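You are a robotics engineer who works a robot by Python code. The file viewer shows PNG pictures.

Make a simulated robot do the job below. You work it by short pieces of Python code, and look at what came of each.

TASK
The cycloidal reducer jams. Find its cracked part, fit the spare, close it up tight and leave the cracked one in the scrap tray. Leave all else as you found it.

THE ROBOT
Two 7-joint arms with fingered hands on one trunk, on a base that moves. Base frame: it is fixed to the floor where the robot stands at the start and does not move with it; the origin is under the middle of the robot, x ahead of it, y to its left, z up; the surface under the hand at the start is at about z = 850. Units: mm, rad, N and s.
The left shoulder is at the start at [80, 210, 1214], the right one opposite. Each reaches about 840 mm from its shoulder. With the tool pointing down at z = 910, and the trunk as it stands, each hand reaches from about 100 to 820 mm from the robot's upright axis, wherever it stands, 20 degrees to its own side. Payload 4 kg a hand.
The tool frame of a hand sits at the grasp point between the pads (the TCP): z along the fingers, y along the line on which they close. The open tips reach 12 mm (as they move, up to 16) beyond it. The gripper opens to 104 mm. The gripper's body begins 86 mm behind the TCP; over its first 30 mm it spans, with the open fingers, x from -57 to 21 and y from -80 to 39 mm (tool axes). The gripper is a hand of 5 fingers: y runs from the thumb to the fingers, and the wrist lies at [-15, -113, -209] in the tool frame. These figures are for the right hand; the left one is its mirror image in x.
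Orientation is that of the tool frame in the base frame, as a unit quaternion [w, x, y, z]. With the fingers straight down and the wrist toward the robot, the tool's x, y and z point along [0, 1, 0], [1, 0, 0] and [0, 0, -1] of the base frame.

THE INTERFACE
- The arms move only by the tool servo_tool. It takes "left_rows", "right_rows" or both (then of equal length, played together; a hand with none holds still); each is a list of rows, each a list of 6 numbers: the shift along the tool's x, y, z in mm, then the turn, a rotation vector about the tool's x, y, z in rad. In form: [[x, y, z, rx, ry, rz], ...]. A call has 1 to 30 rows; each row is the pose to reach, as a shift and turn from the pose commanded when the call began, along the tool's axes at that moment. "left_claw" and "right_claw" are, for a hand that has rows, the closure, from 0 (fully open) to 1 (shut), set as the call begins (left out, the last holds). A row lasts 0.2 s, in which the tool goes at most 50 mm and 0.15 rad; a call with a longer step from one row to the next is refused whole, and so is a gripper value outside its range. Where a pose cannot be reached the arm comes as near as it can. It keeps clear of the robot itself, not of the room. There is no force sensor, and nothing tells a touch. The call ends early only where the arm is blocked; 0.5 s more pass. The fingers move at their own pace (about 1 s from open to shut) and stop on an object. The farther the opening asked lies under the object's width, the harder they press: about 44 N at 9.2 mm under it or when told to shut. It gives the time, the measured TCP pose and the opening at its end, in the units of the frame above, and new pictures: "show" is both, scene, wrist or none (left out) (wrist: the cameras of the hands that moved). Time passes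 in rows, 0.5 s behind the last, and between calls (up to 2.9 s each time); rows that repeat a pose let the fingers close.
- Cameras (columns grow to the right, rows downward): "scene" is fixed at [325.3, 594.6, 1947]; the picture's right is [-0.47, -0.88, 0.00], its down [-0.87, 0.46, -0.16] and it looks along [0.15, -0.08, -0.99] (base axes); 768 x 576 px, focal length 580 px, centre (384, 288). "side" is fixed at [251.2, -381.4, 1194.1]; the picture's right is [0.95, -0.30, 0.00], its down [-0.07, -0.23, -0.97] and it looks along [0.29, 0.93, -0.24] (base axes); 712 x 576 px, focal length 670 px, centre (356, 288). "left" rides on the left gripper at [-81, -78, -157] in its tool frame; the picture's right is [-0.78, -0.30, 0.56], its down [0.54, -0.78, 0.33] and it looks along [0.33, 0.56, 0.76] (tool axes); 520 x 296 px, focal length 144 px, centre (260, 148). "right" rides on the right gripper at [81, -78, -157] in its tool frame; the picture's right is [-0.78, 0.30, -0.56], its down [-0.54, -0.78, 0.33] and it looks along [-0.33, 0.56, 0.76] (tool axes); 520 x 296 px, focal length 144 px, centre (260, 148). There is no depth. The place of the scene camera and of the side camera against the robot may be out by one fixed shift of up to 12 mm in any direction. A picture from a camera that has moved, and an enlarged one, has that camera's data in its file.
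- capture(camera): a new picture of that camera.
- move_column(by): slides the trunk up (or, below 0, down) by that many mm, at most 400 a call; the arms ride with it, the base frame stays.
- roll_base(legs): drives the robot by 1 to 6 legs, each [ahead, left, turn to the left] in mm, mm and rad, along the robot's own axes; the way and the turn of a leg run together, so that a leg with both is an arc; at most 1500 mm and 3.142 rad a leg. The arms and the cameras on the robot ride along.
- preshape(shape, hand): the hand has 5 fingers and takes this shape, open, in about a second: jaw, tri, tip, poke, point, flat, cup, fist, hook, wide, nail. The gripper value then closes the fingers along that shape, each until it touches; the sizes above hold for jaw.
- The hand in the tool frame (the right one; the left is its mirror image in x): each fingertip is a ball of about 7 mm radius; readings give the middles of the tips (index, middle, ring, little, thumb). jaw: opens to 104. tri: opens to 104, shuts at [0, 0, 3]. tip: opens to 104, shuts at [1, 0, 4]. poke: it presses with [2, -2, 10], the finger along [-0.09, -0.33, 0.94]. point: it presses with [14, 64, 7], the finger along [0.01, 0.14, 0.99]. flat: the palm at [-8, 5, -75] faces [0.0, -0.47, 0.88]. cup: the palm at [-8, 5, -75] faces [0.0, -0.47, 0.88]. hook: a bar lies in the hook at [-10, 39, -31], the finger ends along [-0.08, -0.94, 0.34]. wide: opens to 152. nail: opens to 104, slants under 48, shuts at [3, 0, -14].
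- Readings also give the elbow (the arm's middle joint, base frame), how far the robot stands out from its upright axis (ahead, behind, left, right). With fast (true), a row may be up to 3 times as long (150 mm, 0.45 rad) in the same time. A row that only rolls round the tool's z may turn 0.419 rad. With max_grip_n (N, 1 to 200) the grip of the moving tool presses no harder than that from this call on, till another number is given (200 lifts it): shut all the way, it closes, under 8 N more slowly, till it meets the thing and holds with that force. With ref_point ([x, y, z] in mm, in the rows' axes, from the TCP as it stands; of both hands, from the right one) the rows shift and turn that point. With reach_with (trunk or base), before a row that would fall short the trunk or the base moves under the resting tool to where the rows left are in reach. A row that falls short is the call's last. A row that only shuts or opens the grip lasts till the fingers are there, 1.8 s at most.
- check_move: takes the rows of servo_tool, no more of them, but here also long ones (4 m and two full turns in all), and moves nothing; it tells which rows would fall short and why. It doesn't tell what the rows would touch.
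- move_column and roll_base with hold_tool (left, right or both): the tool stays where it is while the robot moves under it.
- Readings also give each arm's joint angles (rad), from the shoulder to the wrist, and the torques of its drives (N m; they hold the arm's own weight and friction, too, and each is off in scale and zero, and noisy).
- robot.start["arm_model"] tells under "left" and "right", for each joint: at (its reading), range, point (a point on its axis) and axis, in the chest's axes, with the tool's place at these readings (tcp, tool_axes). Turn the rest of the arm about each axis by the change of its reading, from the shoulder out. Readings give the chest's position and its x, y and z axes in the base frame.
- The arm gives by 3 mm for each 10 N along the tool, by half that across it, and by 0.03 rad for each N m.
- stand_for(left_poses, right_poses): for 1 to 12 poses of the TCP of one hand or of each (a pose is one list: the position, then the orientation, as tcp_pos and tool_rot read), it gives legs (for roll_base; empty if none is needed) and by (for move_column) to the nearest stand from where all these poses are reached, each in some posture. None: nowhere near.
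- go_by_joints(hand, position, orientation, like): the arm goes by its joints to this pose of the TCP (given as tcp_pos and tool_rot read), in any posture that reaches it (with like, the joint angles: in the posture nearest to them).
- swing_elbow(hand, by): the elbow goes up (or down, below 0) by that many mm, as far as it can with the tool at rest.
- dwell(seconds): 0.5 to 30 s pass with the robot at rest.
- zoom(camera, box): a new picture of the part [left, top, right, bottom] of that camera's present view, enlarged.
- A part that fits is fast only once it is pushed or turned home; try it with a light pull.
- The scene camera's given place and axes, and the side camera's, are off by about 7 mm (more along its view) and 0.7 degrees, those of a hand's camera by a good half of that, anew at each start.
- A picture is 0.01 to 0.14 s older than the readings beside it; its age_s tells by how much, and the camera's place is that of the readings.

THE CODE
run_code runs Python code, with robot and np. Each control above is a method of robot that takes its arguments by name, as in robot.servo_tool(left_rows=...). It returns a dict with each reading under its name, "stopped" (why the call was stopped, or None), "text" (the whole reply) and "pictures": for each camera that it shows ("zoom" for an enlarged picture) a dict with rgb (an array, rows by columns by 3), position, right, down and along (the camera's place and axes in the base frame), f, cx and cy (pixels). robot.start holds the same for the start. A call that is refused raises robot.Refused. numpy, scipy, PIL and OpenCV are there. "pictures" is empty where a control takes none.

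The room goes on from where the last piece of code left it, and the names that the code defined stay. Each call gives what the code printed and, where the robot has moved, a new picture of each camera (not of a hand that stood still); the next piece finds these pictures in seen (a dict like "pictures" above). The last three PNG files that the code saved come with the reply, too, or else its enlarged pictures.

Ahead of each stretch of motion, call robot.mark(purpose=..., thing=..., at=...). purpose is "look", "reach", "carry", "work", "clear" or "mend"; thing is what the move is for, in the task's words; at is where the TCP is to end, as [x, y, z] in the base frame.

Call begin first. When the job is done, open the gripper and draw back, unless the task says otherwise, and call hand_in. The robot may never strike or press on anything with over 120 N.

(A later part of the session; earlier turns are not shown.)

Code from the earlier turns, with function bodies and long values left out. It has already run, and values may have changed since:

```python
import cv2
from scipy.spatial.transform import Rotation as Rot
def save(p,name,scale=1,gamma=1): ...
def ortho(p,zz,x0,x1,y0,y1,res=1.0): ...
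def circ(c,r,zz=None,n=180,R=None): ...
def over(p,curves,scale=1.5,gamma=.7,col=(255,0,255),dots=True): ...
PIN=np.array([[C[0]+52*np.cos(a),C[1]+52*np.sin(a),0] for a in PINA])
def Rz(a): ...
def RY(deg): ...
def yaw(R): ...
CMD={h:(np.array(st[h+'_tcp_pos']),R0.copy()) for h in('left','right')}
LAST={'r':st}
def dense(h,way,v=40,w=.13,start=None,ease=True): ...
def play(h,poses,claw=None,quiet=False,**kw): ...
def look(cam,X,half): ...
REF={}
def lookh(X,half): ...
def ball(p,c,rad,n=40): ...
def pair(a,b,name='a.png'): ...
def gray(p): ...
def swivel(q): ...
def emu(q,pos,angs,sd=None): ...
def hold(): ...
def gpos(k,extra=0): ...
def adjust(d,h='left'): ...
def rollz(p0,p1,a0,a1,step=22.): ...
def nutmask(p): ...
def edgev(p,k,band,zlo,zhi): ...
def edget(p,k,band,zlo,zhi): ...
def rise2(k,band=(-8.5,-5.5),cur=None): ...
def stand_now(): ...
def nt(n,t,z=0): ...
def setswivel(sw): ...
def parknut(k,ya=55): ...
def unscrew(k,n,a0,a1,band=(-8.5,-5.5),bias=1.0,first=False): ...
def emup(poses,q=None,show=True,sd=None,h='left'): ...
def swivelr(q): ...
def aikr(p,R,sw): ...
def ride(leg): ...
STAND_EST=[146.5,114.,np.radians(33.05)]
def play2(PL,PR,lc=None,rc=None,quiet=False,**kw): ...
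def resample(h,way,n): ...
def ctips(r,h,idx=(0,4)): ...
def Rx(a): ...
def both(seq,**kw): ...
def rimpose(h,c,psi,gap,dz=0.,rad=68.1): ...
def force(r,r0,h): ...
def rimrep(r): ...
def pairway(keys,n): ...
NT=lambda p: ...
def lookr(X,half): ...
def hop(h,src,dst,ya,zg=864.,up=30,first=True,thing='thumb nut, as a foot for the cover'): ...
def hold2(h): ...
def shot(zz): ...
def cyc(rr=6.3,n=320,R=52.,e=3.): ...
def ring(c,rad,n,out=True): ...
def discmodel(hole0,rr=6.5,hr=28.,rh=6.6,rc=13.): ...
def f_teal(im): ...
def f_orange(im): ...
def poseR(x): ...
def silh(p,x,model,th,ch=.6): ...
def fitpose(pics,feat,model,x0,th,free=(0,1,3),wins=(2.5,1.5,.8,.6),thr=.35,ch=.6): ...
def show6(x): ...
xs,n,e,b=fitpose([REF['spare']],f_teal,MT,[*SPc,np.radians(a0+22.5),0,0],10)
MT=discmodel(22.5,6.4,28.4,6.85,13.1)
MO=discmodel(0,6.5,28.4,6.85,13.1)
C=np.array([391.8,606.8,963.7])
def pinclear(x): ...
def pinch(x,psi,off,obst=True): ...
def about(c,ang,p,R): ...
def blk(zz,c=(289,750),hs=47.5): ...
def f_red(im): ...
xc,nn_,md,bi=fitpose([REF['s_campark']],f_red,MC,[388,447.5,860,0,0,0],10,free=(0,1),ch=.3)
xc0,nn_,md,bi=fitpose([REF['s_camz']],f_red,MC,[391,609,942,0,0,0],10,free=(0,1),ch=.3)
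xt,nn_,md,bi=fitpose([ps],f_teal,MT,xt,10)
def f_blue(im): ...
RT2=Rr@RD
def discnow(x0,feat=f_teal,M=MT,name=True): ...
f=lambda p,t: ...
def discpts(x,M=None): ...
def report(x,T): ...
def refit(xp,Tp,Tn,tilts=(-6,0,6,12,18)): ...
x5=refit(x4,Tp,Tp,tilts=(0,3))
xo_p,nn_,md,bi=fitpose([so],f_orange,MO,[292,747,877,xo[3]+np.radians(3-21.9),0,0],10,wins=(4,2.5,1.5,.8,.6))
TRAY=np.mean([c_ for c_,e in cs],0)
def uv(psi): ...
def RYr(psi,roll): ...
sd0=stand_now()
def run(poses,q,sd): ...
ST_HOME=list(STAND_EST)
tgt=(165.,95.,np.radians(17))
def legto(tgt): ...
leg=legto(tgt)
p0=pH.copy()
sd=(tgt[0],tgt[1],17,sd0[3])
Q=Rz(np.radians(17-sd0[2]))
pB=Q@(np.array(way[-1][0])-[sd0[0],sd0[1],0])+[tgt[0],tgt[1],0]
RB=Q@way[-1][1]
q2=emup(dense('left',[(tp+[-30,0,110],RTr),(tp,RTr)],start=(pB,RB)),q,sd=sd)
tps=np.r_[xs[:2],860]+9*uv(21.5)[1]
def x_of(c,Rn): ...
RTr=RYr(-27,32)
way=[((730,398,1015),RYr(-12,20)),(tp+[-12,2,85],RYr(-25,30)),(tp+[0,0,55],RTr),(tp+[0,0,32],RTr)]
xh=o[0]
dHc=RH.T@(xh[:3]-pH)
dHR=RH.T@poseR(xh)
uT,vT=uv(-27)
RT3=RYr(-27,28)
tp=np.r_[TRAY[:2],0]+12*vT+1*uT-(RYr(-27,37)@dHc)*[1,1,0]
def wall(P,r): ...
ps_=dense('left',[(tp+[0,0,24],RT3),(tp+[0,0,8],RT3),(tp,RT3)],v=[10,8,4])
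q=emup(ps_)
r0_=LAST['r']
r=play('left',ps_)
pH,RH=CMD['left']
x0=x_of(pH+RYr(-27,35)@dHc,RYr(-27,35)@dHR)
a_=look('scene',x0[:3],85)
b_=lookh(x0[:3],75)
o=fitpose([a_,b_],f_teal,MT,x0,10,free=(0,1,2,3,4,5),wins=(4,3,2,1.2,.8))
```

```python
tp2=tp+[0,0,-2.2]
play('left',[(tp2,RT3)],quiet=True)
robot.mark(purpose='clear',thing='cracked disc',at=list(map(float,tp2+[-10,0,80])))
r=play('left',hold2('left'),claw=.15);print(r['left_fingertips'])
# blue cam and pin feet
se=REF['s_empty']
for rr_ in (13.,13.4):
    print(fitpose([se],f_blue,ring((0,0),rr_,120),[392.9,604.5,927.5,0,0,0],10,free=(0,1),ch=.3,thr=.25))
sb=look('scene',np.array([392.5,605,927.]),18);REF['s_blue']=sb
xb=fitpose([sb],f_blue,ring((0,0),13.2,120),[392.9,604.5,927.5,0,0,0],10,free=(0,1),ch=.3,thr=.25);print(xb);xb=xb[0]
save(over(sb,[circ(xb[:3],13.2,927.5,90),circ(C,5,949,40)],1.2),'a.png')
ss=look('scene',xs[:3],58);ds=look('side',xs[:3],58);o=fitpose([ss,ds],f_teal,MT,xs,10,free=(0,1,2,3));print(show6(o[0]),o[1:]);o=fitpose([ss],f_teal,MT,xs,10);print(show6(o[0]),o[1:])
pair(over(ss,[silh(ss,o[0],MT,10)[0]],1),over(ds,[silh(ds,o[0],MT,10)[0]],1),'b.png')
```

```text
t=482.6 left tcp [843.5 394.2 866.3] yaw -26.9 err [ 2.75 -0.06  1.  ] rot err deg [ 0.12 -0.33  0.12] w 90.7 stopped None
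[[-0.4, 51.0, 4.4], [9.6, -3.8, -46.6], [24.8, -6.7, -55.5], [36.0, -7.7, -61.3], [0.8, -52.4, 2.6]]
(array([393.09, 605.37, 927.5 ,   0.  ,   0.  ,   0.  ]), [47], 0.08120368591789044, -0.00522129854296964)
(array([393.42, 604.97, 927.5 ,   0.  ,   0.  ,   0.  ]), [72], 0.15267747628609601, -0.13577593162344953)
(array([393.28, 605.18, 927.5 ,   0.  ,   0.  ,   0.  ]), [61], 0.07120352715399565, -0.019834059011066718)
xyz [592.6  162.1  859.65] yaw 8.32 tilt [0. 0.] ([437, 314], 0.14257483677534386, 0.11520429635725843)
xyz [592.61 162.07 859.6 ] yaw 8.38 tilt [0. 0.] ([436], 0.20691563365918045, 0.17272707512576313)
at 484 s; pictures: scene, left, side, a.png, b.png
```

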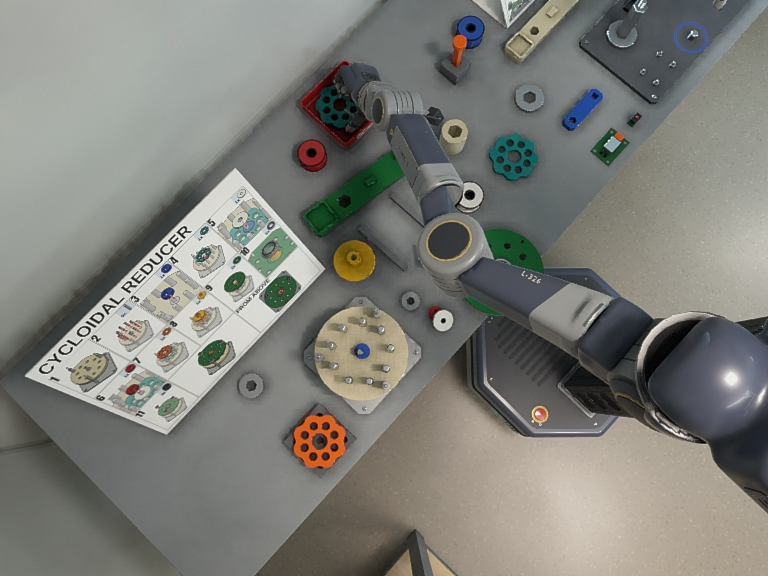

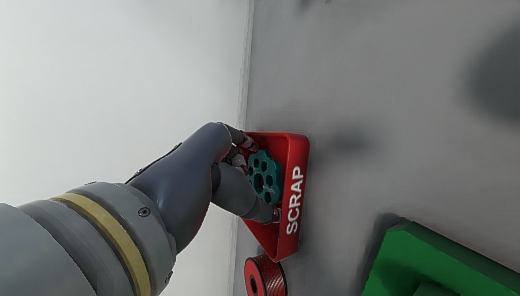

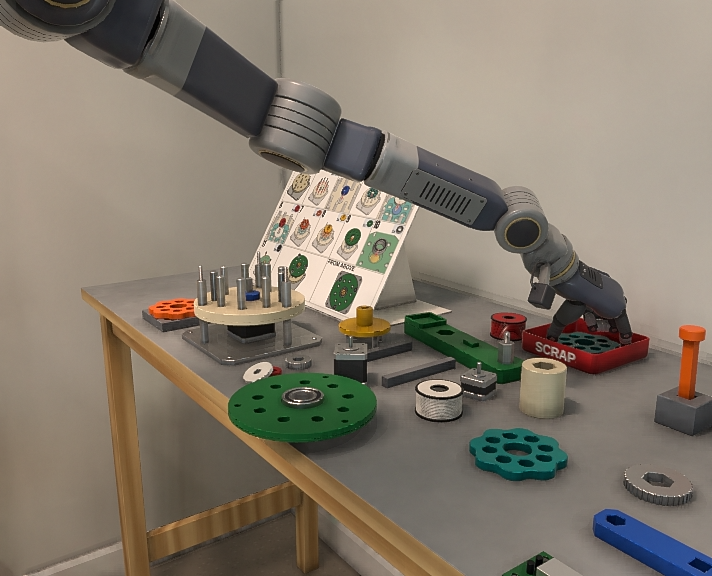

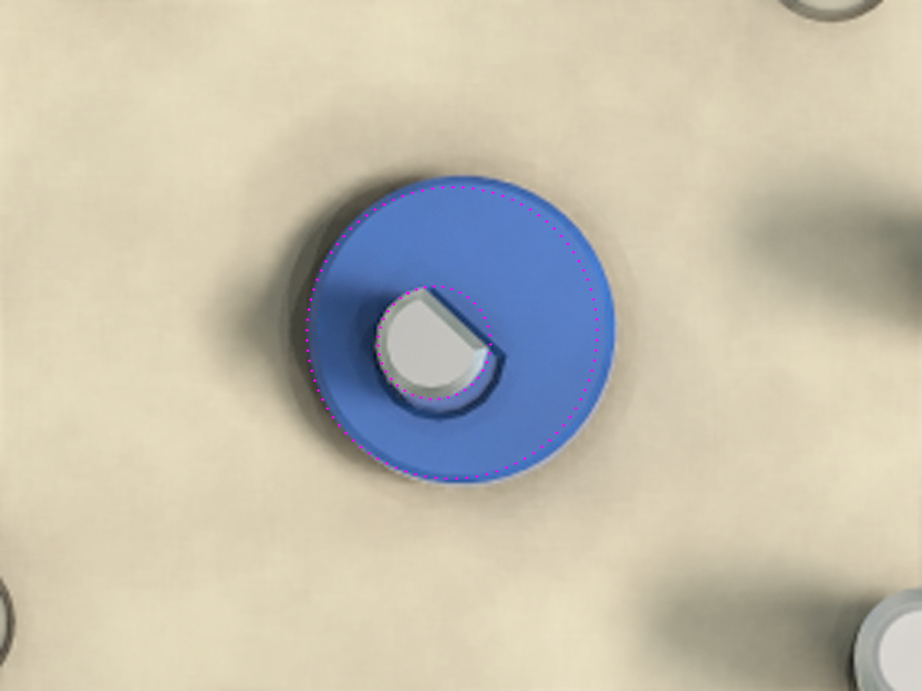

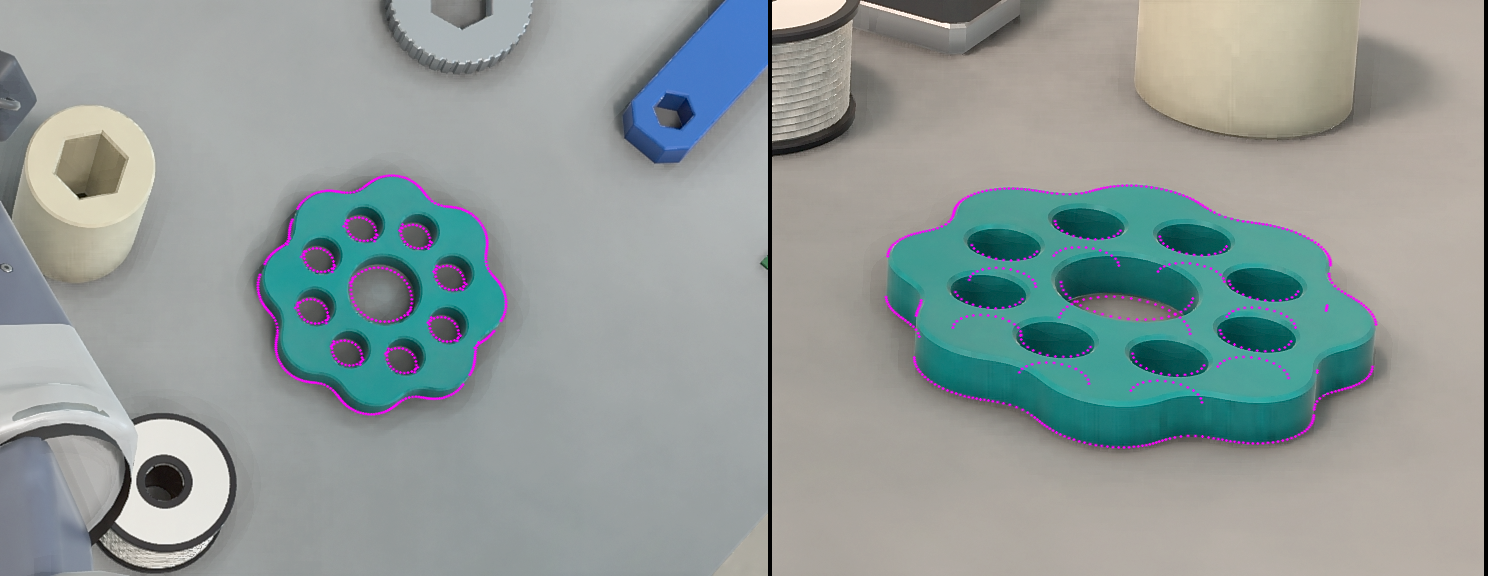

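```python
def orth(p,c,half,res=.06): return ortho(p,c[2],c[0]-half,c[0]+half,c[1]-half,c[1]+half,res)
def rings_(im,half,rs,res=.06,c=(0,0)):
    im=(255*(im/255.)**.7).astype(np.uint8).copy()
    for r_ in rs:
        for a in np.linspace(0,2*np.pi,48,endpoint=False):
            cv2.circle(im,(int(((half-c[1]-r_*np.sin(a))/res-.5)*16),int(((half-c[0]-r_*np.cos(a))/res-.5)*16)),14,(255,0,255),-1,cv2.LINE_AA,4)
    return im
xs=o[0].copy();cb=np.array([393.1,604.4,926.7])
s1=look('scene',xs[:3],19);s2=look('scene',xo_p[:3],19)
ims=[rings_(orth(s1,xs[:3],17),17,(13,14,15)),rings_(orth(REF['s_teal'],xt[:3],17),17,(13,14,15)),rings_(orth(sb,cb,17),17,(13,14,15))]
ims2=[rings_(orth(s2,xo_p[:3],17),17,(13,14,15)),rings_(orth(REF['s_campark'],xc[:3],17),17,(13,14,15)),rings_(orth(REF['s_camz'],xc0[:3],17),17,(13,14,15))]
save(np.vstack([np.hstack(ims),np.hstack(ims2)]),'a.png')
```

```text
at 486 s; pictures: a.png
```

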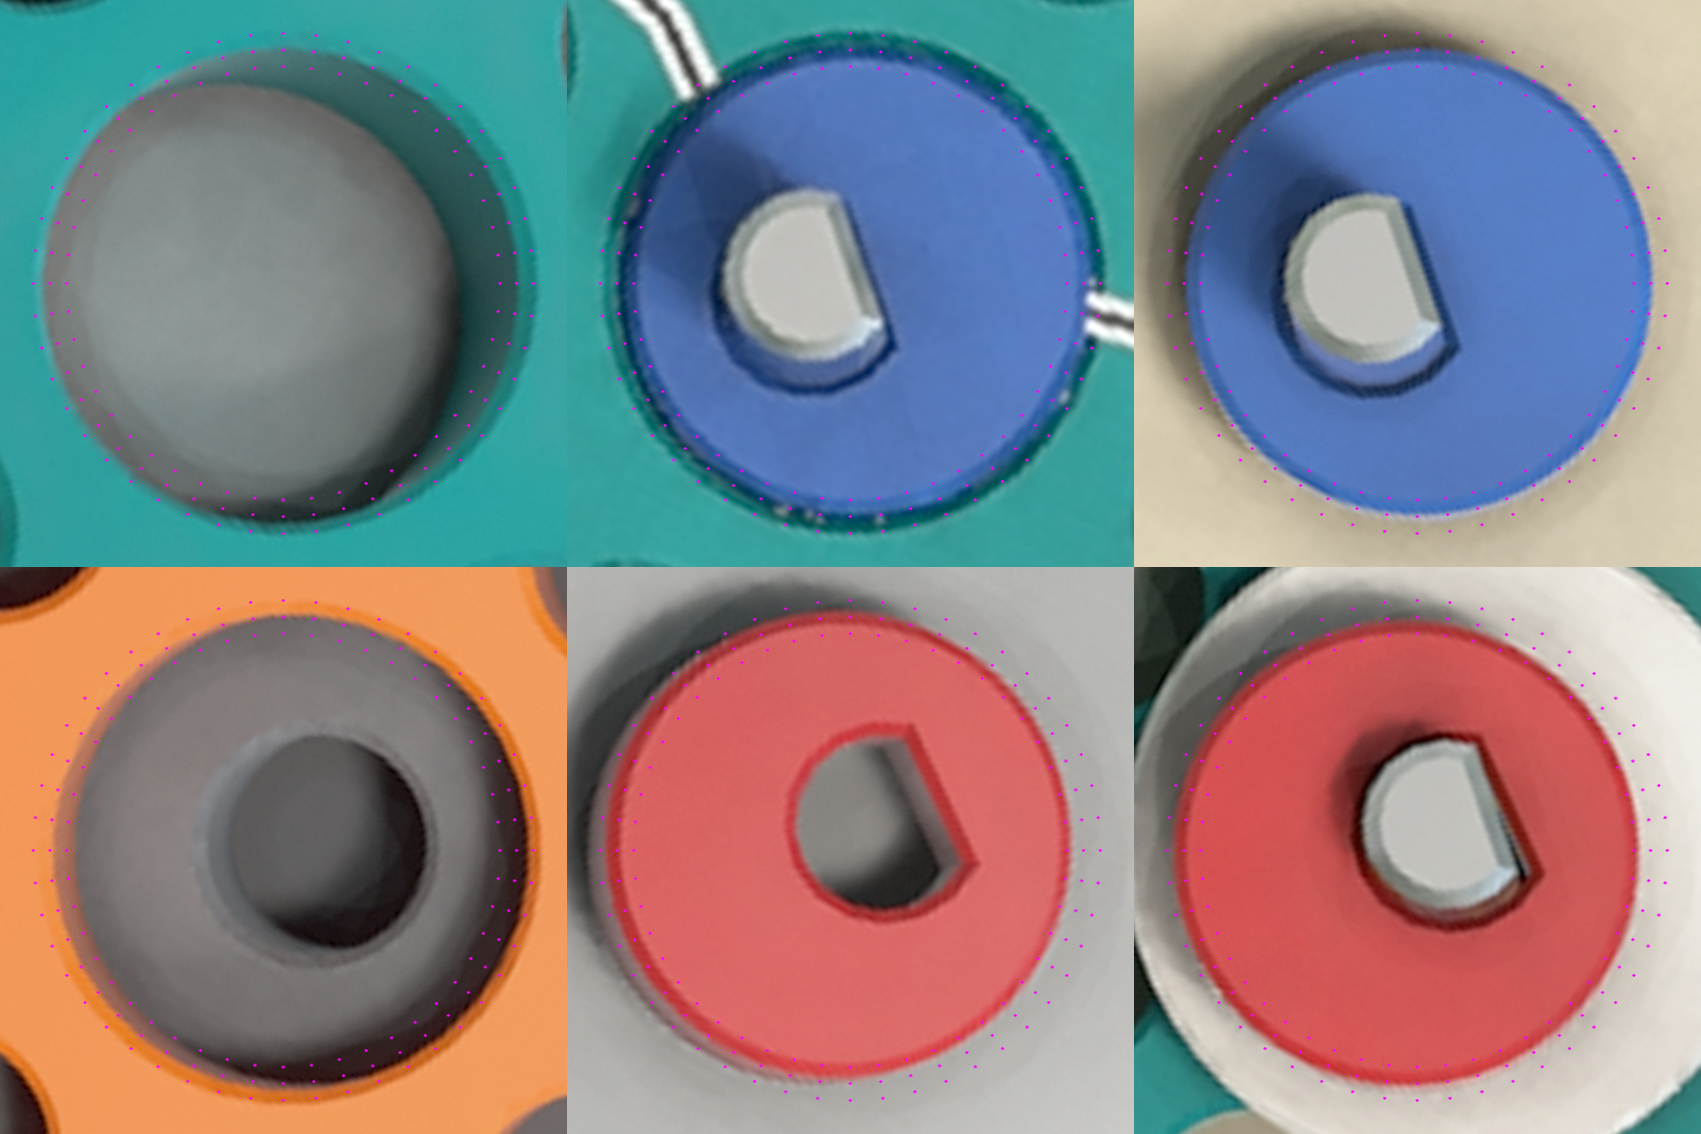

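```python
def fixbore(M):
    P_,N_=M[0].copy(),M[1].copy();m=np.linalg.norm(P_,axis=1)<13.1;P_[m]*=14.3/13;return (P_,N_)
MT=fixbore(MT);MO=fixbore(MO)
xs=fitpose([ss,ds],f_teal,MT,xs,10,free=(0,1,2,3))[0];print(show6(xs))
XT=np.array([393.1,604.25,926.6,np.radians(40.7),0,0]);print([(ya,round(pinclear(np.r_[XT[:3],np.radians(ya),0,0]),2)) for ya in (39.5,40,40.5,41,41.5)])
PI_=98.9;uI,vI=uv(PI_);gI=np.array([C[0],C[1],927.3])+8.3*vI-4.5*uI;RI=RY(PI_)
dy=xs[3]-XT[3]-np.radians(45);Q=Rz(dy);gP=xs[:3]+Q@(gI-XT[:3]);RP_=Q@RI;print(gP,yaw(RP_))
way=[(tp2+[0,0,12],RT3),(tp2+[-3,0,45],RT3)]
play('left',dense('left',way,v=[9,20]),quiet=True)
robot.mark(purpose='reach',thing='spare disc',at=list(map(float,gP)))
way=[(tp2+[-30,-20,100],RYr(-20,22)),((700,275,975),RYr(2,8)),(gP+[15,15,85],RY(yaw(RP_)-3)),(gP+[0,0,45],RP_),(gP+[0,0,18],RP_)]
ps_=dense('left',way,v=[35,42,42,28,16]);q=emup(ps_);emup([(gP,RP_)],q)
r=play('left',ps_,claw=0)
T=ctips(r,'left');print(T,r['left_fingertips'])
pdh=look('side',gP+[0,0,15],68);phz=lookh(gP+[0,0,5],70)
save(over(pdh,[ball(pdh,t,7) for t in T],1.5),'a.png');save(over(phz,[ball(phz,t,7) for t in T]+[silh(phz,xs,MT,10)[0]],2),'b.png')
save(look('scene',TRAY,90),'c.png')
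```

```text
xyz [592.6  162.1  859.66] yaw 8.32 tilt [0. 0.]
[(39.5, np.float64(0.13)), (40, np.float64(0.31)), (40.5, np.float64(0.36)), (41, np.float64(0.21)), (41.5, np.float64(0.01))]
[587.58 169.99 860.36] 21.517701287007657
left rows 13 ok True min margin 0.45 (j6 row 9) min|q6| 0.62 end [ 0.13  0.84 -1.68  1.53  0.19 -1.48  1.63] sw 61 elbow [ 378.  426. 1106.]
left rows 1 ok True min margin 0.57 (j6 row 0) min|q6| 1.44 end [ 0.13  0.81 -1.7   1.49  0.17 -1.44  1.64] sw 61 elbow [ 374.  423. 1101.]
t=492.4 left tcp [588.6 170.1 877.3] yaw 21.4 err [ 1.02  0.11 -1.06] rot err deg [ 0.16 -0.38 -0.07] w 98.4 stopped None
[[641.16 191.12 876.26]
 [533.66 148.63 877.26]] [[0.0, 57.6, 2.1], [9.6, -3.8, -46.6], [24.8, -6.7, -55.5], [36.0, -7.7, -61.3], [-0.1, -58.0, 1.1]]
at 494 s; pictures: scene, left, side, a.png, b.png, c.png
```

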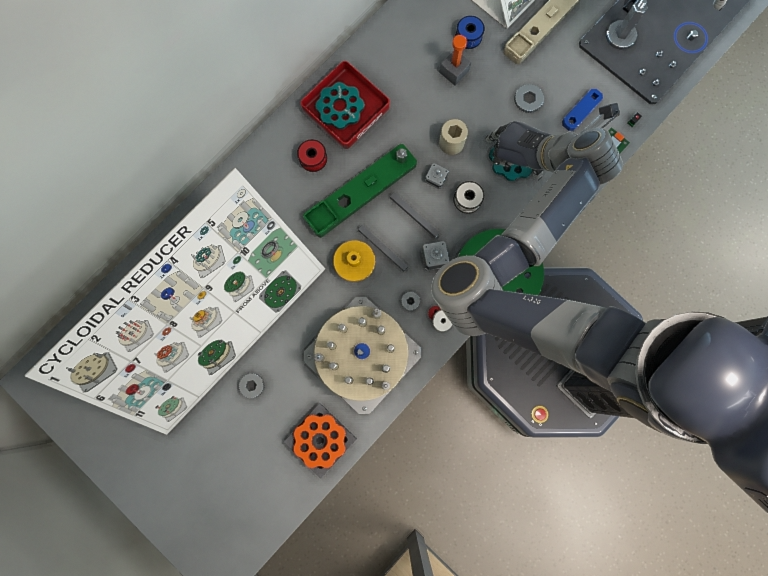

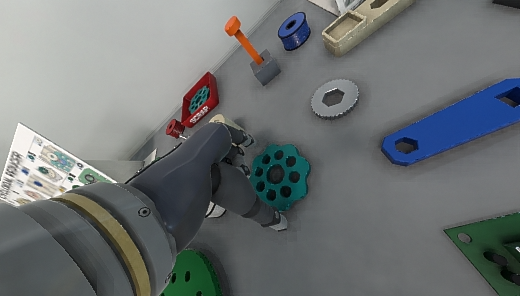

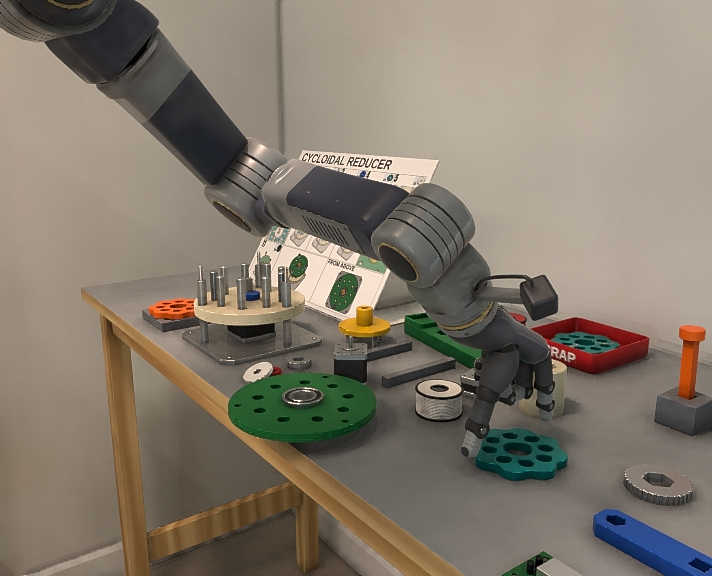

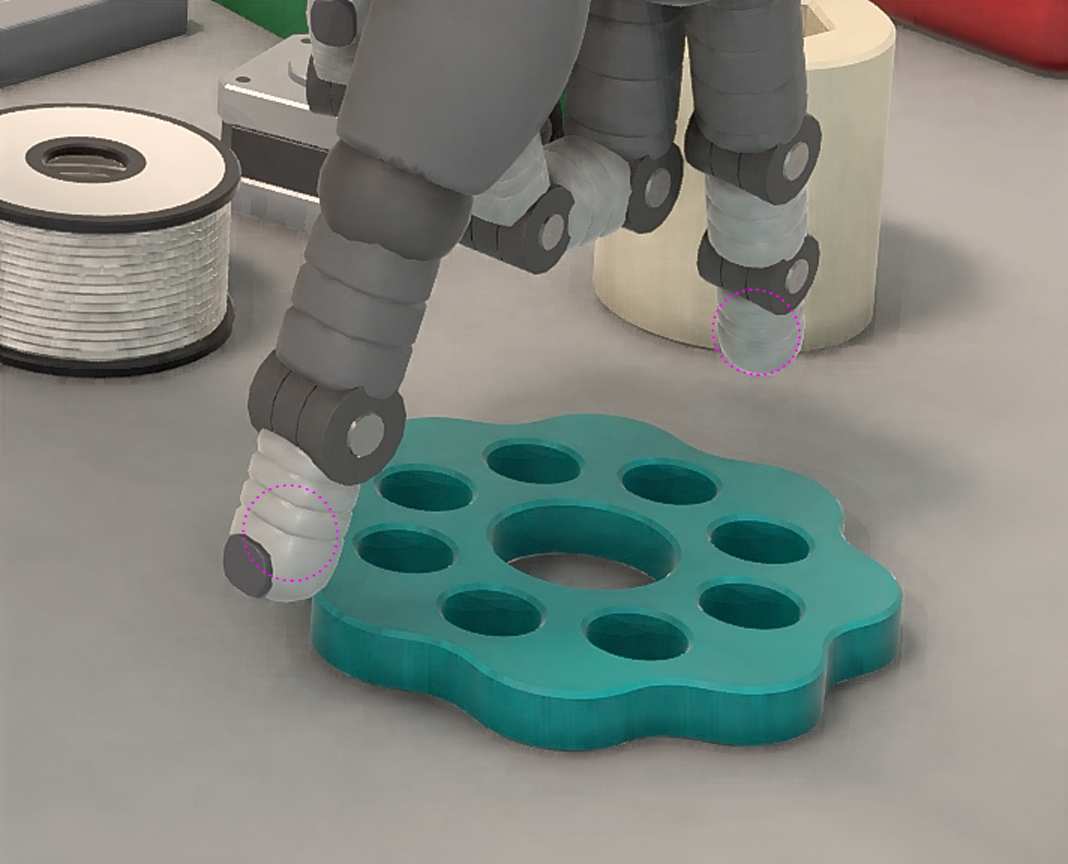

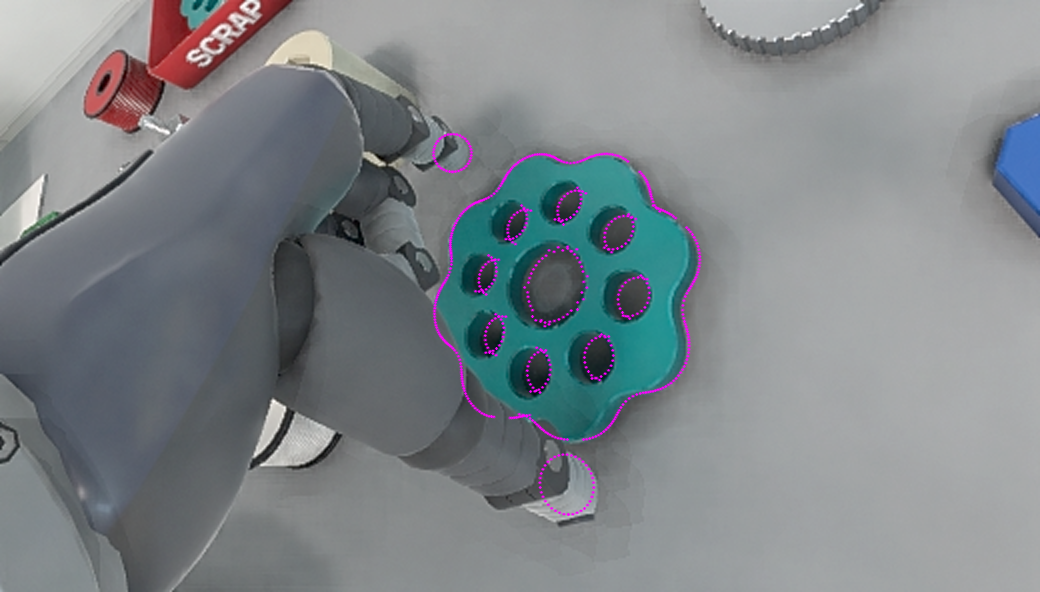

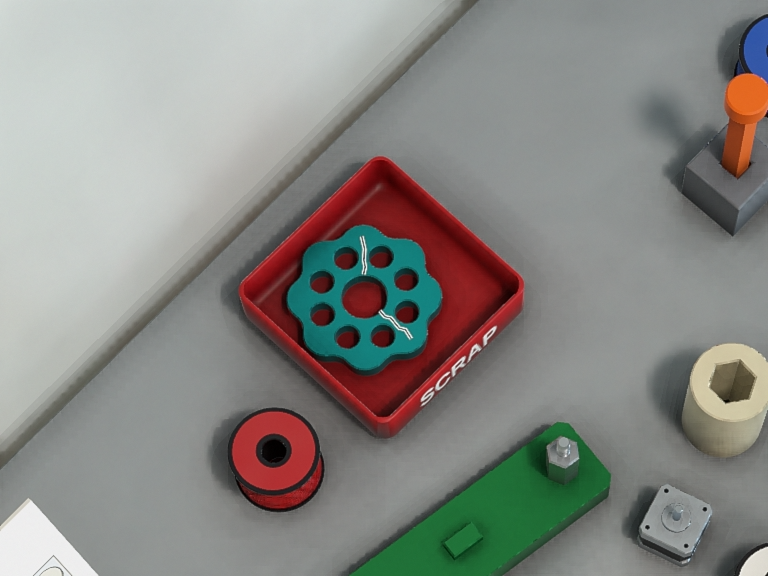

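```python
r=play('left',dense('left',[(gP+[0,0,5],RP_),(gP,RP_)],v=[8,4]),quiet=True)
robot.mark(purpose='carry',thing='spare disc',at=list(map(float,gI)))
r=play('left',hold2('left'),claw=1,max_grip_n=10);print(r['left_fingertips'])
assert r['left_width']>75
r=play('left',dense('left',[(gP+[0,0,8],RP_),(gP+[0,0,45],RP_)],v=[5,14]));print(r['left_fingertips'])
T=ctips(r,'left')
def fit2(x0,feat=f_teal,M=None,half=60,wins=(3,2,1.2,.8,.6),show=True,extra=()):
    M=MT if M is None else M
    a_=look('scene',x0[:3],half);b_=look('side',x0[:3]-[0,0,4],half)
    o=fitpose([a_,b_],feat,M,x0,10,free=(0,1,2,3,4,5),wins=wins);print('fit',show6(o[0]),o[1:])
    if show: pair(over(a_,[silh(a_,o[0],M,10)[0]]+list(extra),1.25,gamma=.6),over(b_,[silh(b_,o[0],M,10)[0]]+list(extra),1.25,gamma=.6),'a.png')
    return o[0]
xh=fit2(xs+[0,0,45,0,0,0]);pH,RH=CMD['left'];dHc=RH.T@(xh[:3]-pH);dHR=RH.T@poseR(xh);print(dHc,RP_.T@(xs[:3]-gP))
L=(T-xh[:3])@poseR(xh);print('tips in disc: r',np.linalg.norm(L[:,:2],axis=1),'ang',np.degrees(np.arctan2(L[:,1],L[:,0])),'z',L[:,2])
phz=lookh(xh[:3],62);save(over(phz,[ball(phz,t,7) for t in T]+[silh(phz,xh,MT,10)[0]],2),'b.png')
```

```text
t=498.4 left tcp [590.1 169.  859.3] yaw 21.4 err [ 2.52 -0.99 -1.06] rot err deg [ 0.16 -0.38 -0.07] w 86.6 stopped None
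[[0.4, 46.5, 4.1], [8.9, -3.4, -48.5], [25.6, -7.1, -57.1], [35.6, -7.8, -63.3], [0.2, -53.4, 2.4]]
t=500.1 left tcp [589.5 169.9 904.5] yaw 21.4 err [ 1.92 -0.09 -0.86] rot err deg [ 0.22 -0.29 -0.07] w 87.0 stopped None
[[0.4, 46.5, 4.1], [9.1, -2.7, -57.8], [25.3, -3.8, -65.6], [37.5, -6.1, -69.9], [-1.0, -51.6, 2.5]]
fit xyz [592.82 161.24 903.8 ] yaw 9.72 tilt [2.61 1.13] ([139, 243], 0.12275170931736241, 0.0717712791676239)
[-10.07   1.66   1.56] [-9.19  1.78  0.7 ]
tips in disc: r [46.02 54.02] ang [  24.77 -177.8 ] z [-2.99 -1.47]
at 502 s; pictures: scene, left, side, a.png, b.png
```

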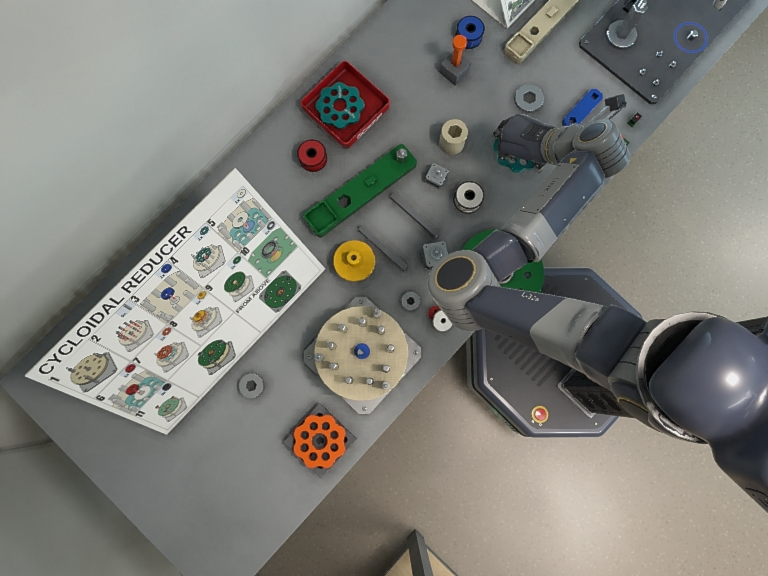

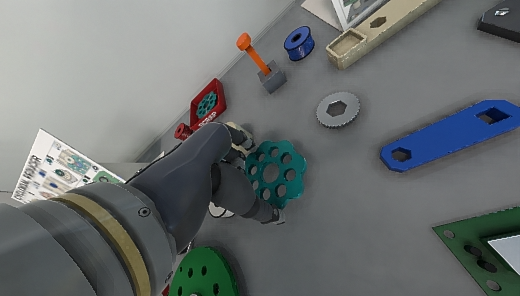

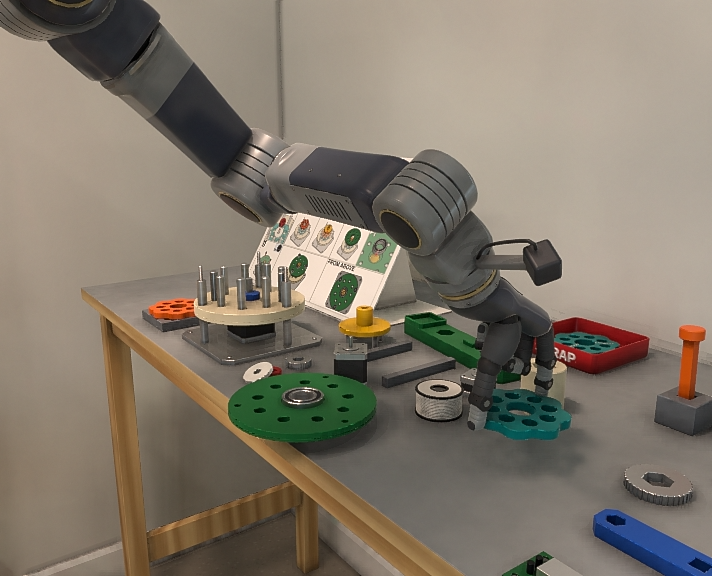

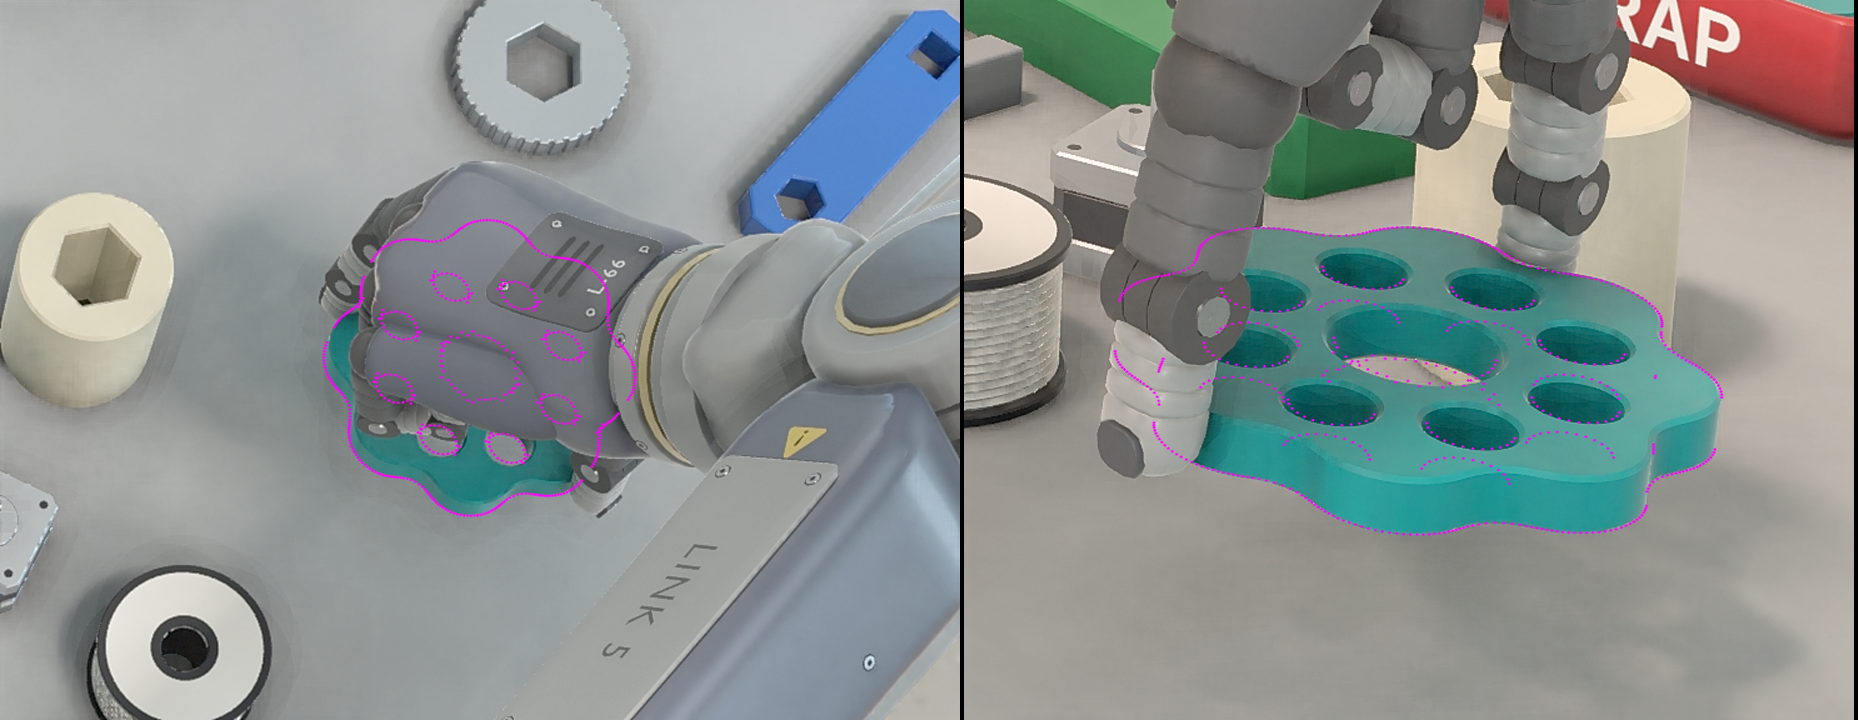

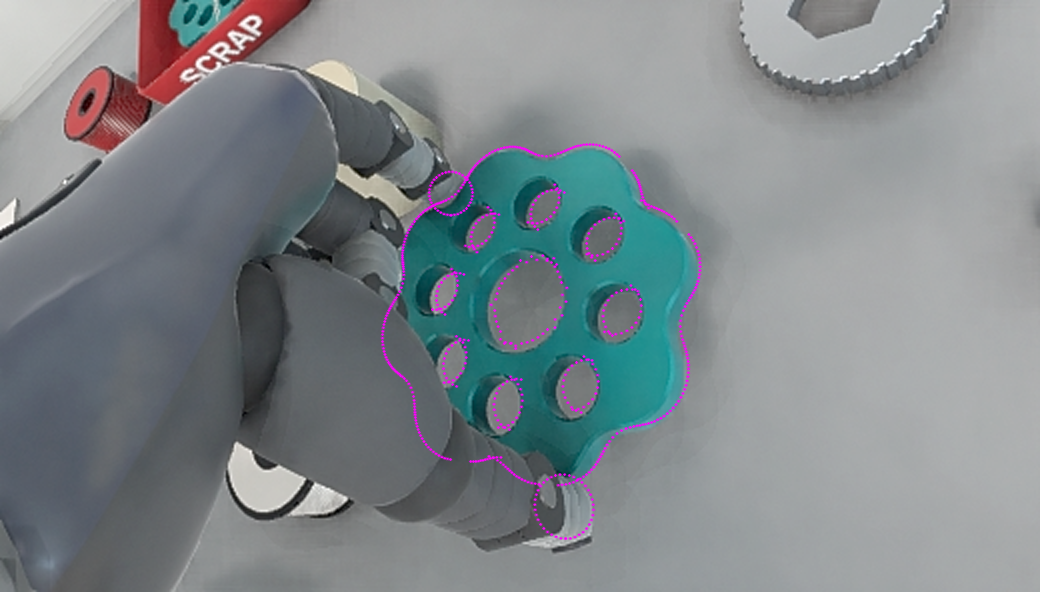

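```python
way=[(gP+[2,15,100],RY(24)),((600,250,1010),RY(30)),((606,300,1025),RY(36))]
ps_=dense('left',way,v=[25,32,30],w=.1);q=emup(ps_)
r=play('left',ps_);print(r['left_fingertips'])
leg=legto(ST_HOME);print(leg)
r=ride(leg);print(r['left_fingertips'])
pH,RH=CMD['left'];x0=x_of(pH+RH@dHc,RH@dHR);print('exp',show6(x0));xh=fit2(x0,wins=(5,4,3,2,1.2,.8,.6))
```

```text
left rows 8 ok True min margin 0.20 (j6 row 7) min|q6| 1.58 end [ 0.41  1.05 -1.42  1.81  0.42 -1.8   1.47] sw 61 elbow [ 365.  498. 1152.]
t=506.6 left tcp [ 605.   299.8 1024.7] yaw 36.1 err [-1.  -0.2 -0.3] rot err deg [-0.   -0.26  0.1 ] w 87.0 stopped None
[[-0.5, 45.7, 4.4], [9.1, -2.7, -57.8], [25.3, -3.8, -65.6], [37.5, -6.1, -69.9], [0.0, -52.7, 2.4]]
[np.float64(-86.24389252877546), np.float64(14.199272390697377), np.float64(0.28012534494508984)]
t=508.6 left tcp [ 447.7  391.1 1025. ] yaw 52.3 err [-0.55  0.7   0.  ] rot err deg [-0.18 -0.18  0.25] w 87.0 stopped None
t=508.6 right tcp [ 575.3   39.8 1190. ] yaw 24.9 err [1.19 2.14 0.  ] rot err deg [-0.04  0.16 -0.09] w 92.0 stopped None
[81.8, 74.0, 0.575] [np.float64(81.12079300737624), np.float64(71.46108495723406), np.float64(0.5768313177841259)] [82.6, 73.4, 1303.4]
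[[-0.5, 45.7, 4.4], [9.1, -2.7, -57.8], [25.3, -3.8, -65.6], [37.5, -6.1, -69.9], [0.0, -52.7, 2.4]]
exp xyz [ 457.21  385.52 1023.44] yaw 40.25 tilt [1.67 2.3 ]
fit xyz [ 455.23  385.76 1022.71] yaw 39.80 tilt [1.09 3.18] ([98, 155], 0.14200762149571122, 0.08868628210986935)
at 509 s; pictures: scene, right, left, side, a.png
```

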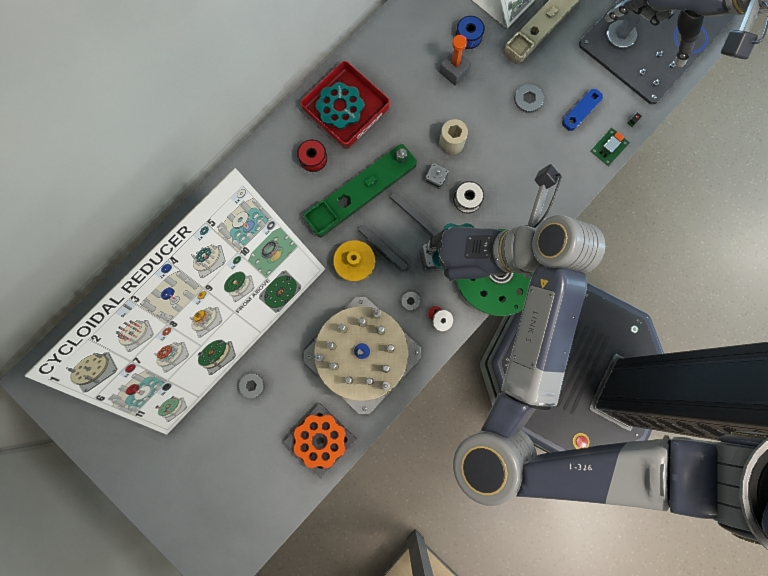

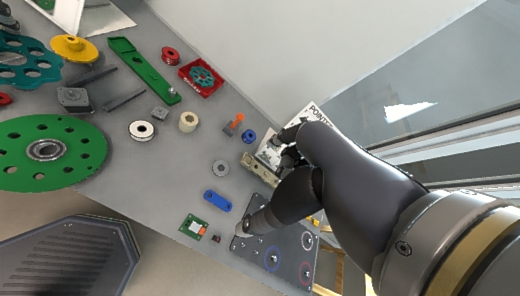

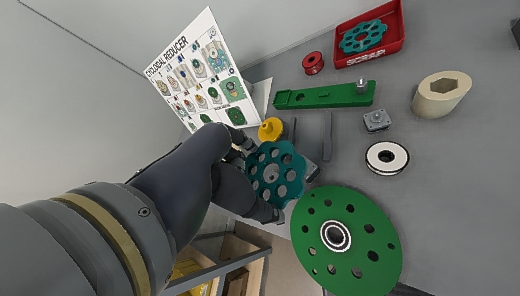

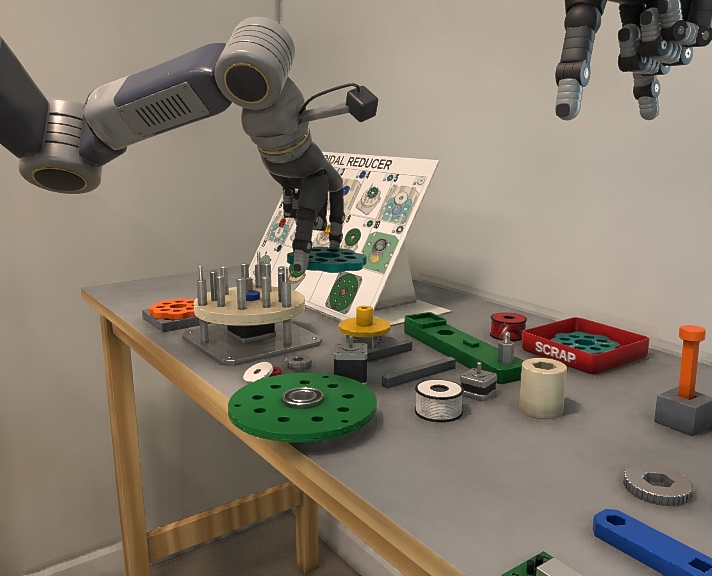

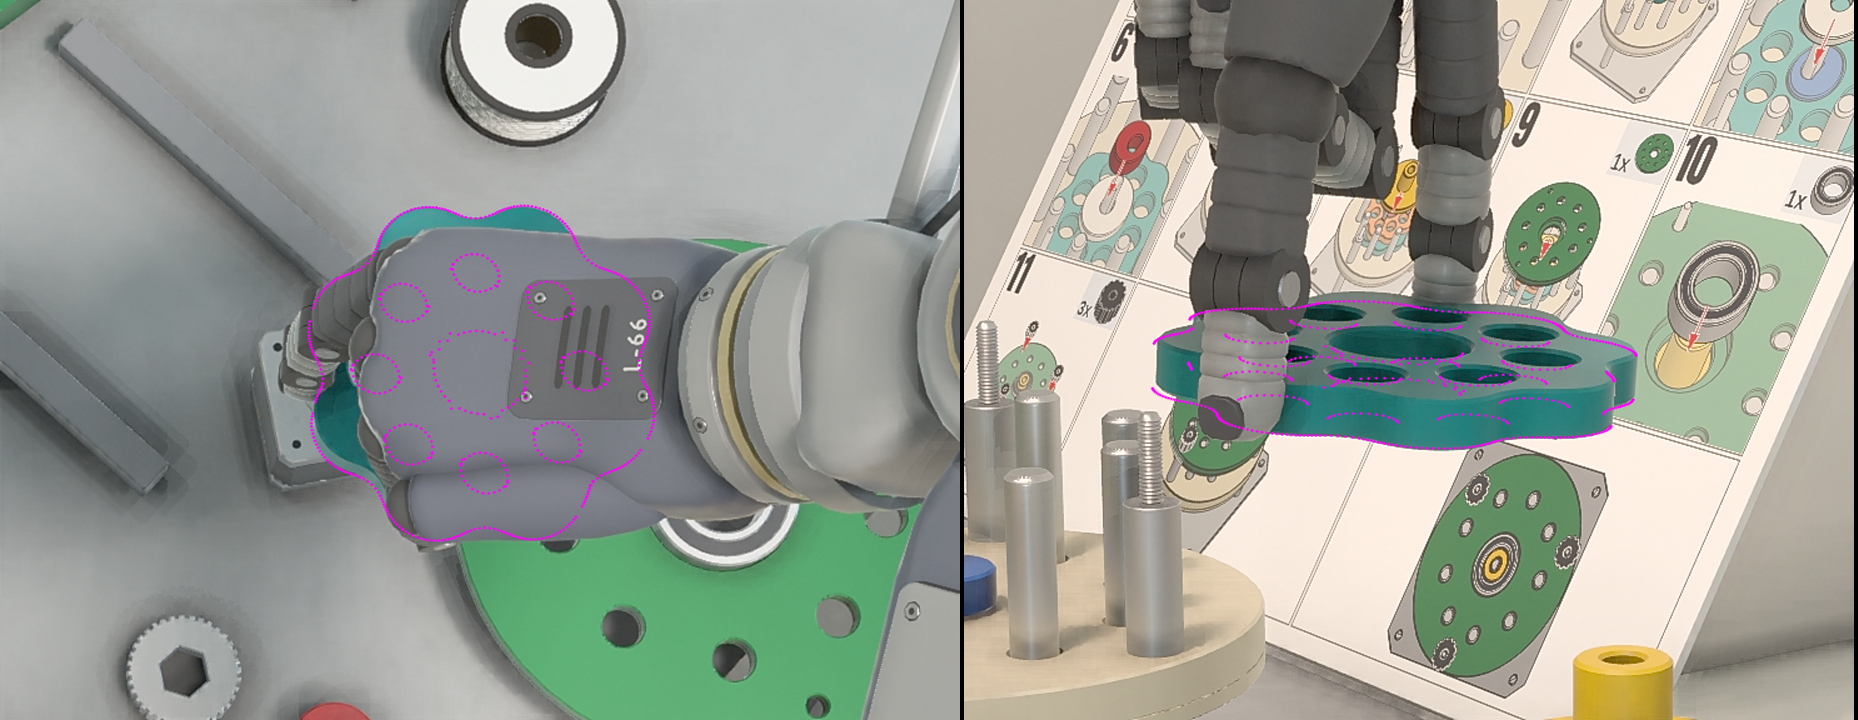

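```python
adjust([1.5,2,0],'right')
pH,RH=CMD['left'];dHc=RH.T@(xh[:3]-pH);dHR=RH.T@poseR(xh);print(dHc,yaw(RH)-np.degrees(xh[3]))
def aim(x,dz,roll):
    """hand pose that puts the held disc at x (+dz), with a given roll"""
    psi=yaw(CMD['left'][1])
    for _ in range(4):
        R=RYr(psi,roll);e=(np.degrees(x[3]-x_of(x[:3],R@dHR)[3])+22.5)%45-22.5
        if _==0: e=e+45*round((PI_-psi-e)/45)
        psi+=e
    R=RYr(psi,roll);return x[:3]+[0,0,dz]-R@dHc,R,psi
gA,RA,psiA=aim(XT,49.5,-1.5);print(gA,psiA,show6(x_of(gA+RA@dHc,RA@dHR)))
way=[((425,480,1022),RY(70)),((395,570,1012),RYr(92,-1)),(gA+[0,-2,22],RA),(gA+[0,0,8],RA),(gA,RA)]
ps_=dense('left',way,v=[35,35,25,12,6],w=.11);q=emup(ps_);emup(dense('left',[(gA-[0,0,49],RA)],start=(gA,RA)),q)
r=play('left',ps_);print(r['left_fingertips'],r['left_joint angles'])
pH,RH=CMD['left'];x0=x_of(pH+RH@dHc,RH@dHR);print('exp',show6(x0));pins=[circ(p,5,960.7,20) for p in PIN];xh=fit2(x0,half=66,extra=pins);T=ctips(r,'left');report(xh-[0,0,20,0,0,0],T-[0,0,20])
phz=lookh(xh[:3],66);save(over(phz,[ball(phz,t,7) for t in T]+[silh(phz,xh,MT,10)[0]]+pins,2),'b.png')
```

```text
[-8.36  0.64  2.29] 12.249422199549812
[384.86 602.45 978.17] 97.96374639446927 xyz [393.1  604.25 976.1 ] yaw 85.70 tilt [-1.32  1.51]
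left rows 12 ok True min margin 0.12 (j6 row 6) min|q6| 1.81 end [ 0.7   0.97 -1.33  1.48  0.29 -1.81  1.68] sw 56 elbow [  88.  530. 1131.]
left rows 2 ok True min margin 0.26 (j6 row 0) min|q6| 1.69 end [ 0.7   0.89 -1.39  1.41  0.23 -1.69  1.72] sw 56 elbow [  82.  518. 1114.]
t=513.6 left tcp [382.7 604.1 978.1] yaw 98.3 err [-2.16  1.65 -0.07] rot err deg [ 0.48 -0.19  0.3 ] w 87.3 stopped None
[[-0.5, 45.7, 4.4], [9.1, -2.7, -57.8], [25.3, -3.8, -65.6], [37.5, -6.1, -69.9], [0.0, -52.7, 2.4]] [0.705, 0.958, -1.325, 1.504, 0.274, -1.817, 1.677]
exp xyz [393.1  604.25 976.1 ] yaw 85.70 tilt [-1.32  1.51]
fit xyz [391.98 605.93 975.26] yaw 85.61 tilt [-2.63  3.79] ([150, 161], 0.09434643100917266, 0.01345404646923897)
lowest 941.4
8 0.4 952 | 48 -0.7 952 | 88 -1.4 953 | 128 -1.6 956 | 168 -1.6 948 | 208 -1.0 949 | 248 0.1 948 | 288 2.0 946 | 328 1.7 954 | 
tips in disc: r [43.82 55.62] ang [  21.35 -175.31] z [-0.4  -2.03]
at 516 s; pictures: scene, left, side, a.png, b.png
```

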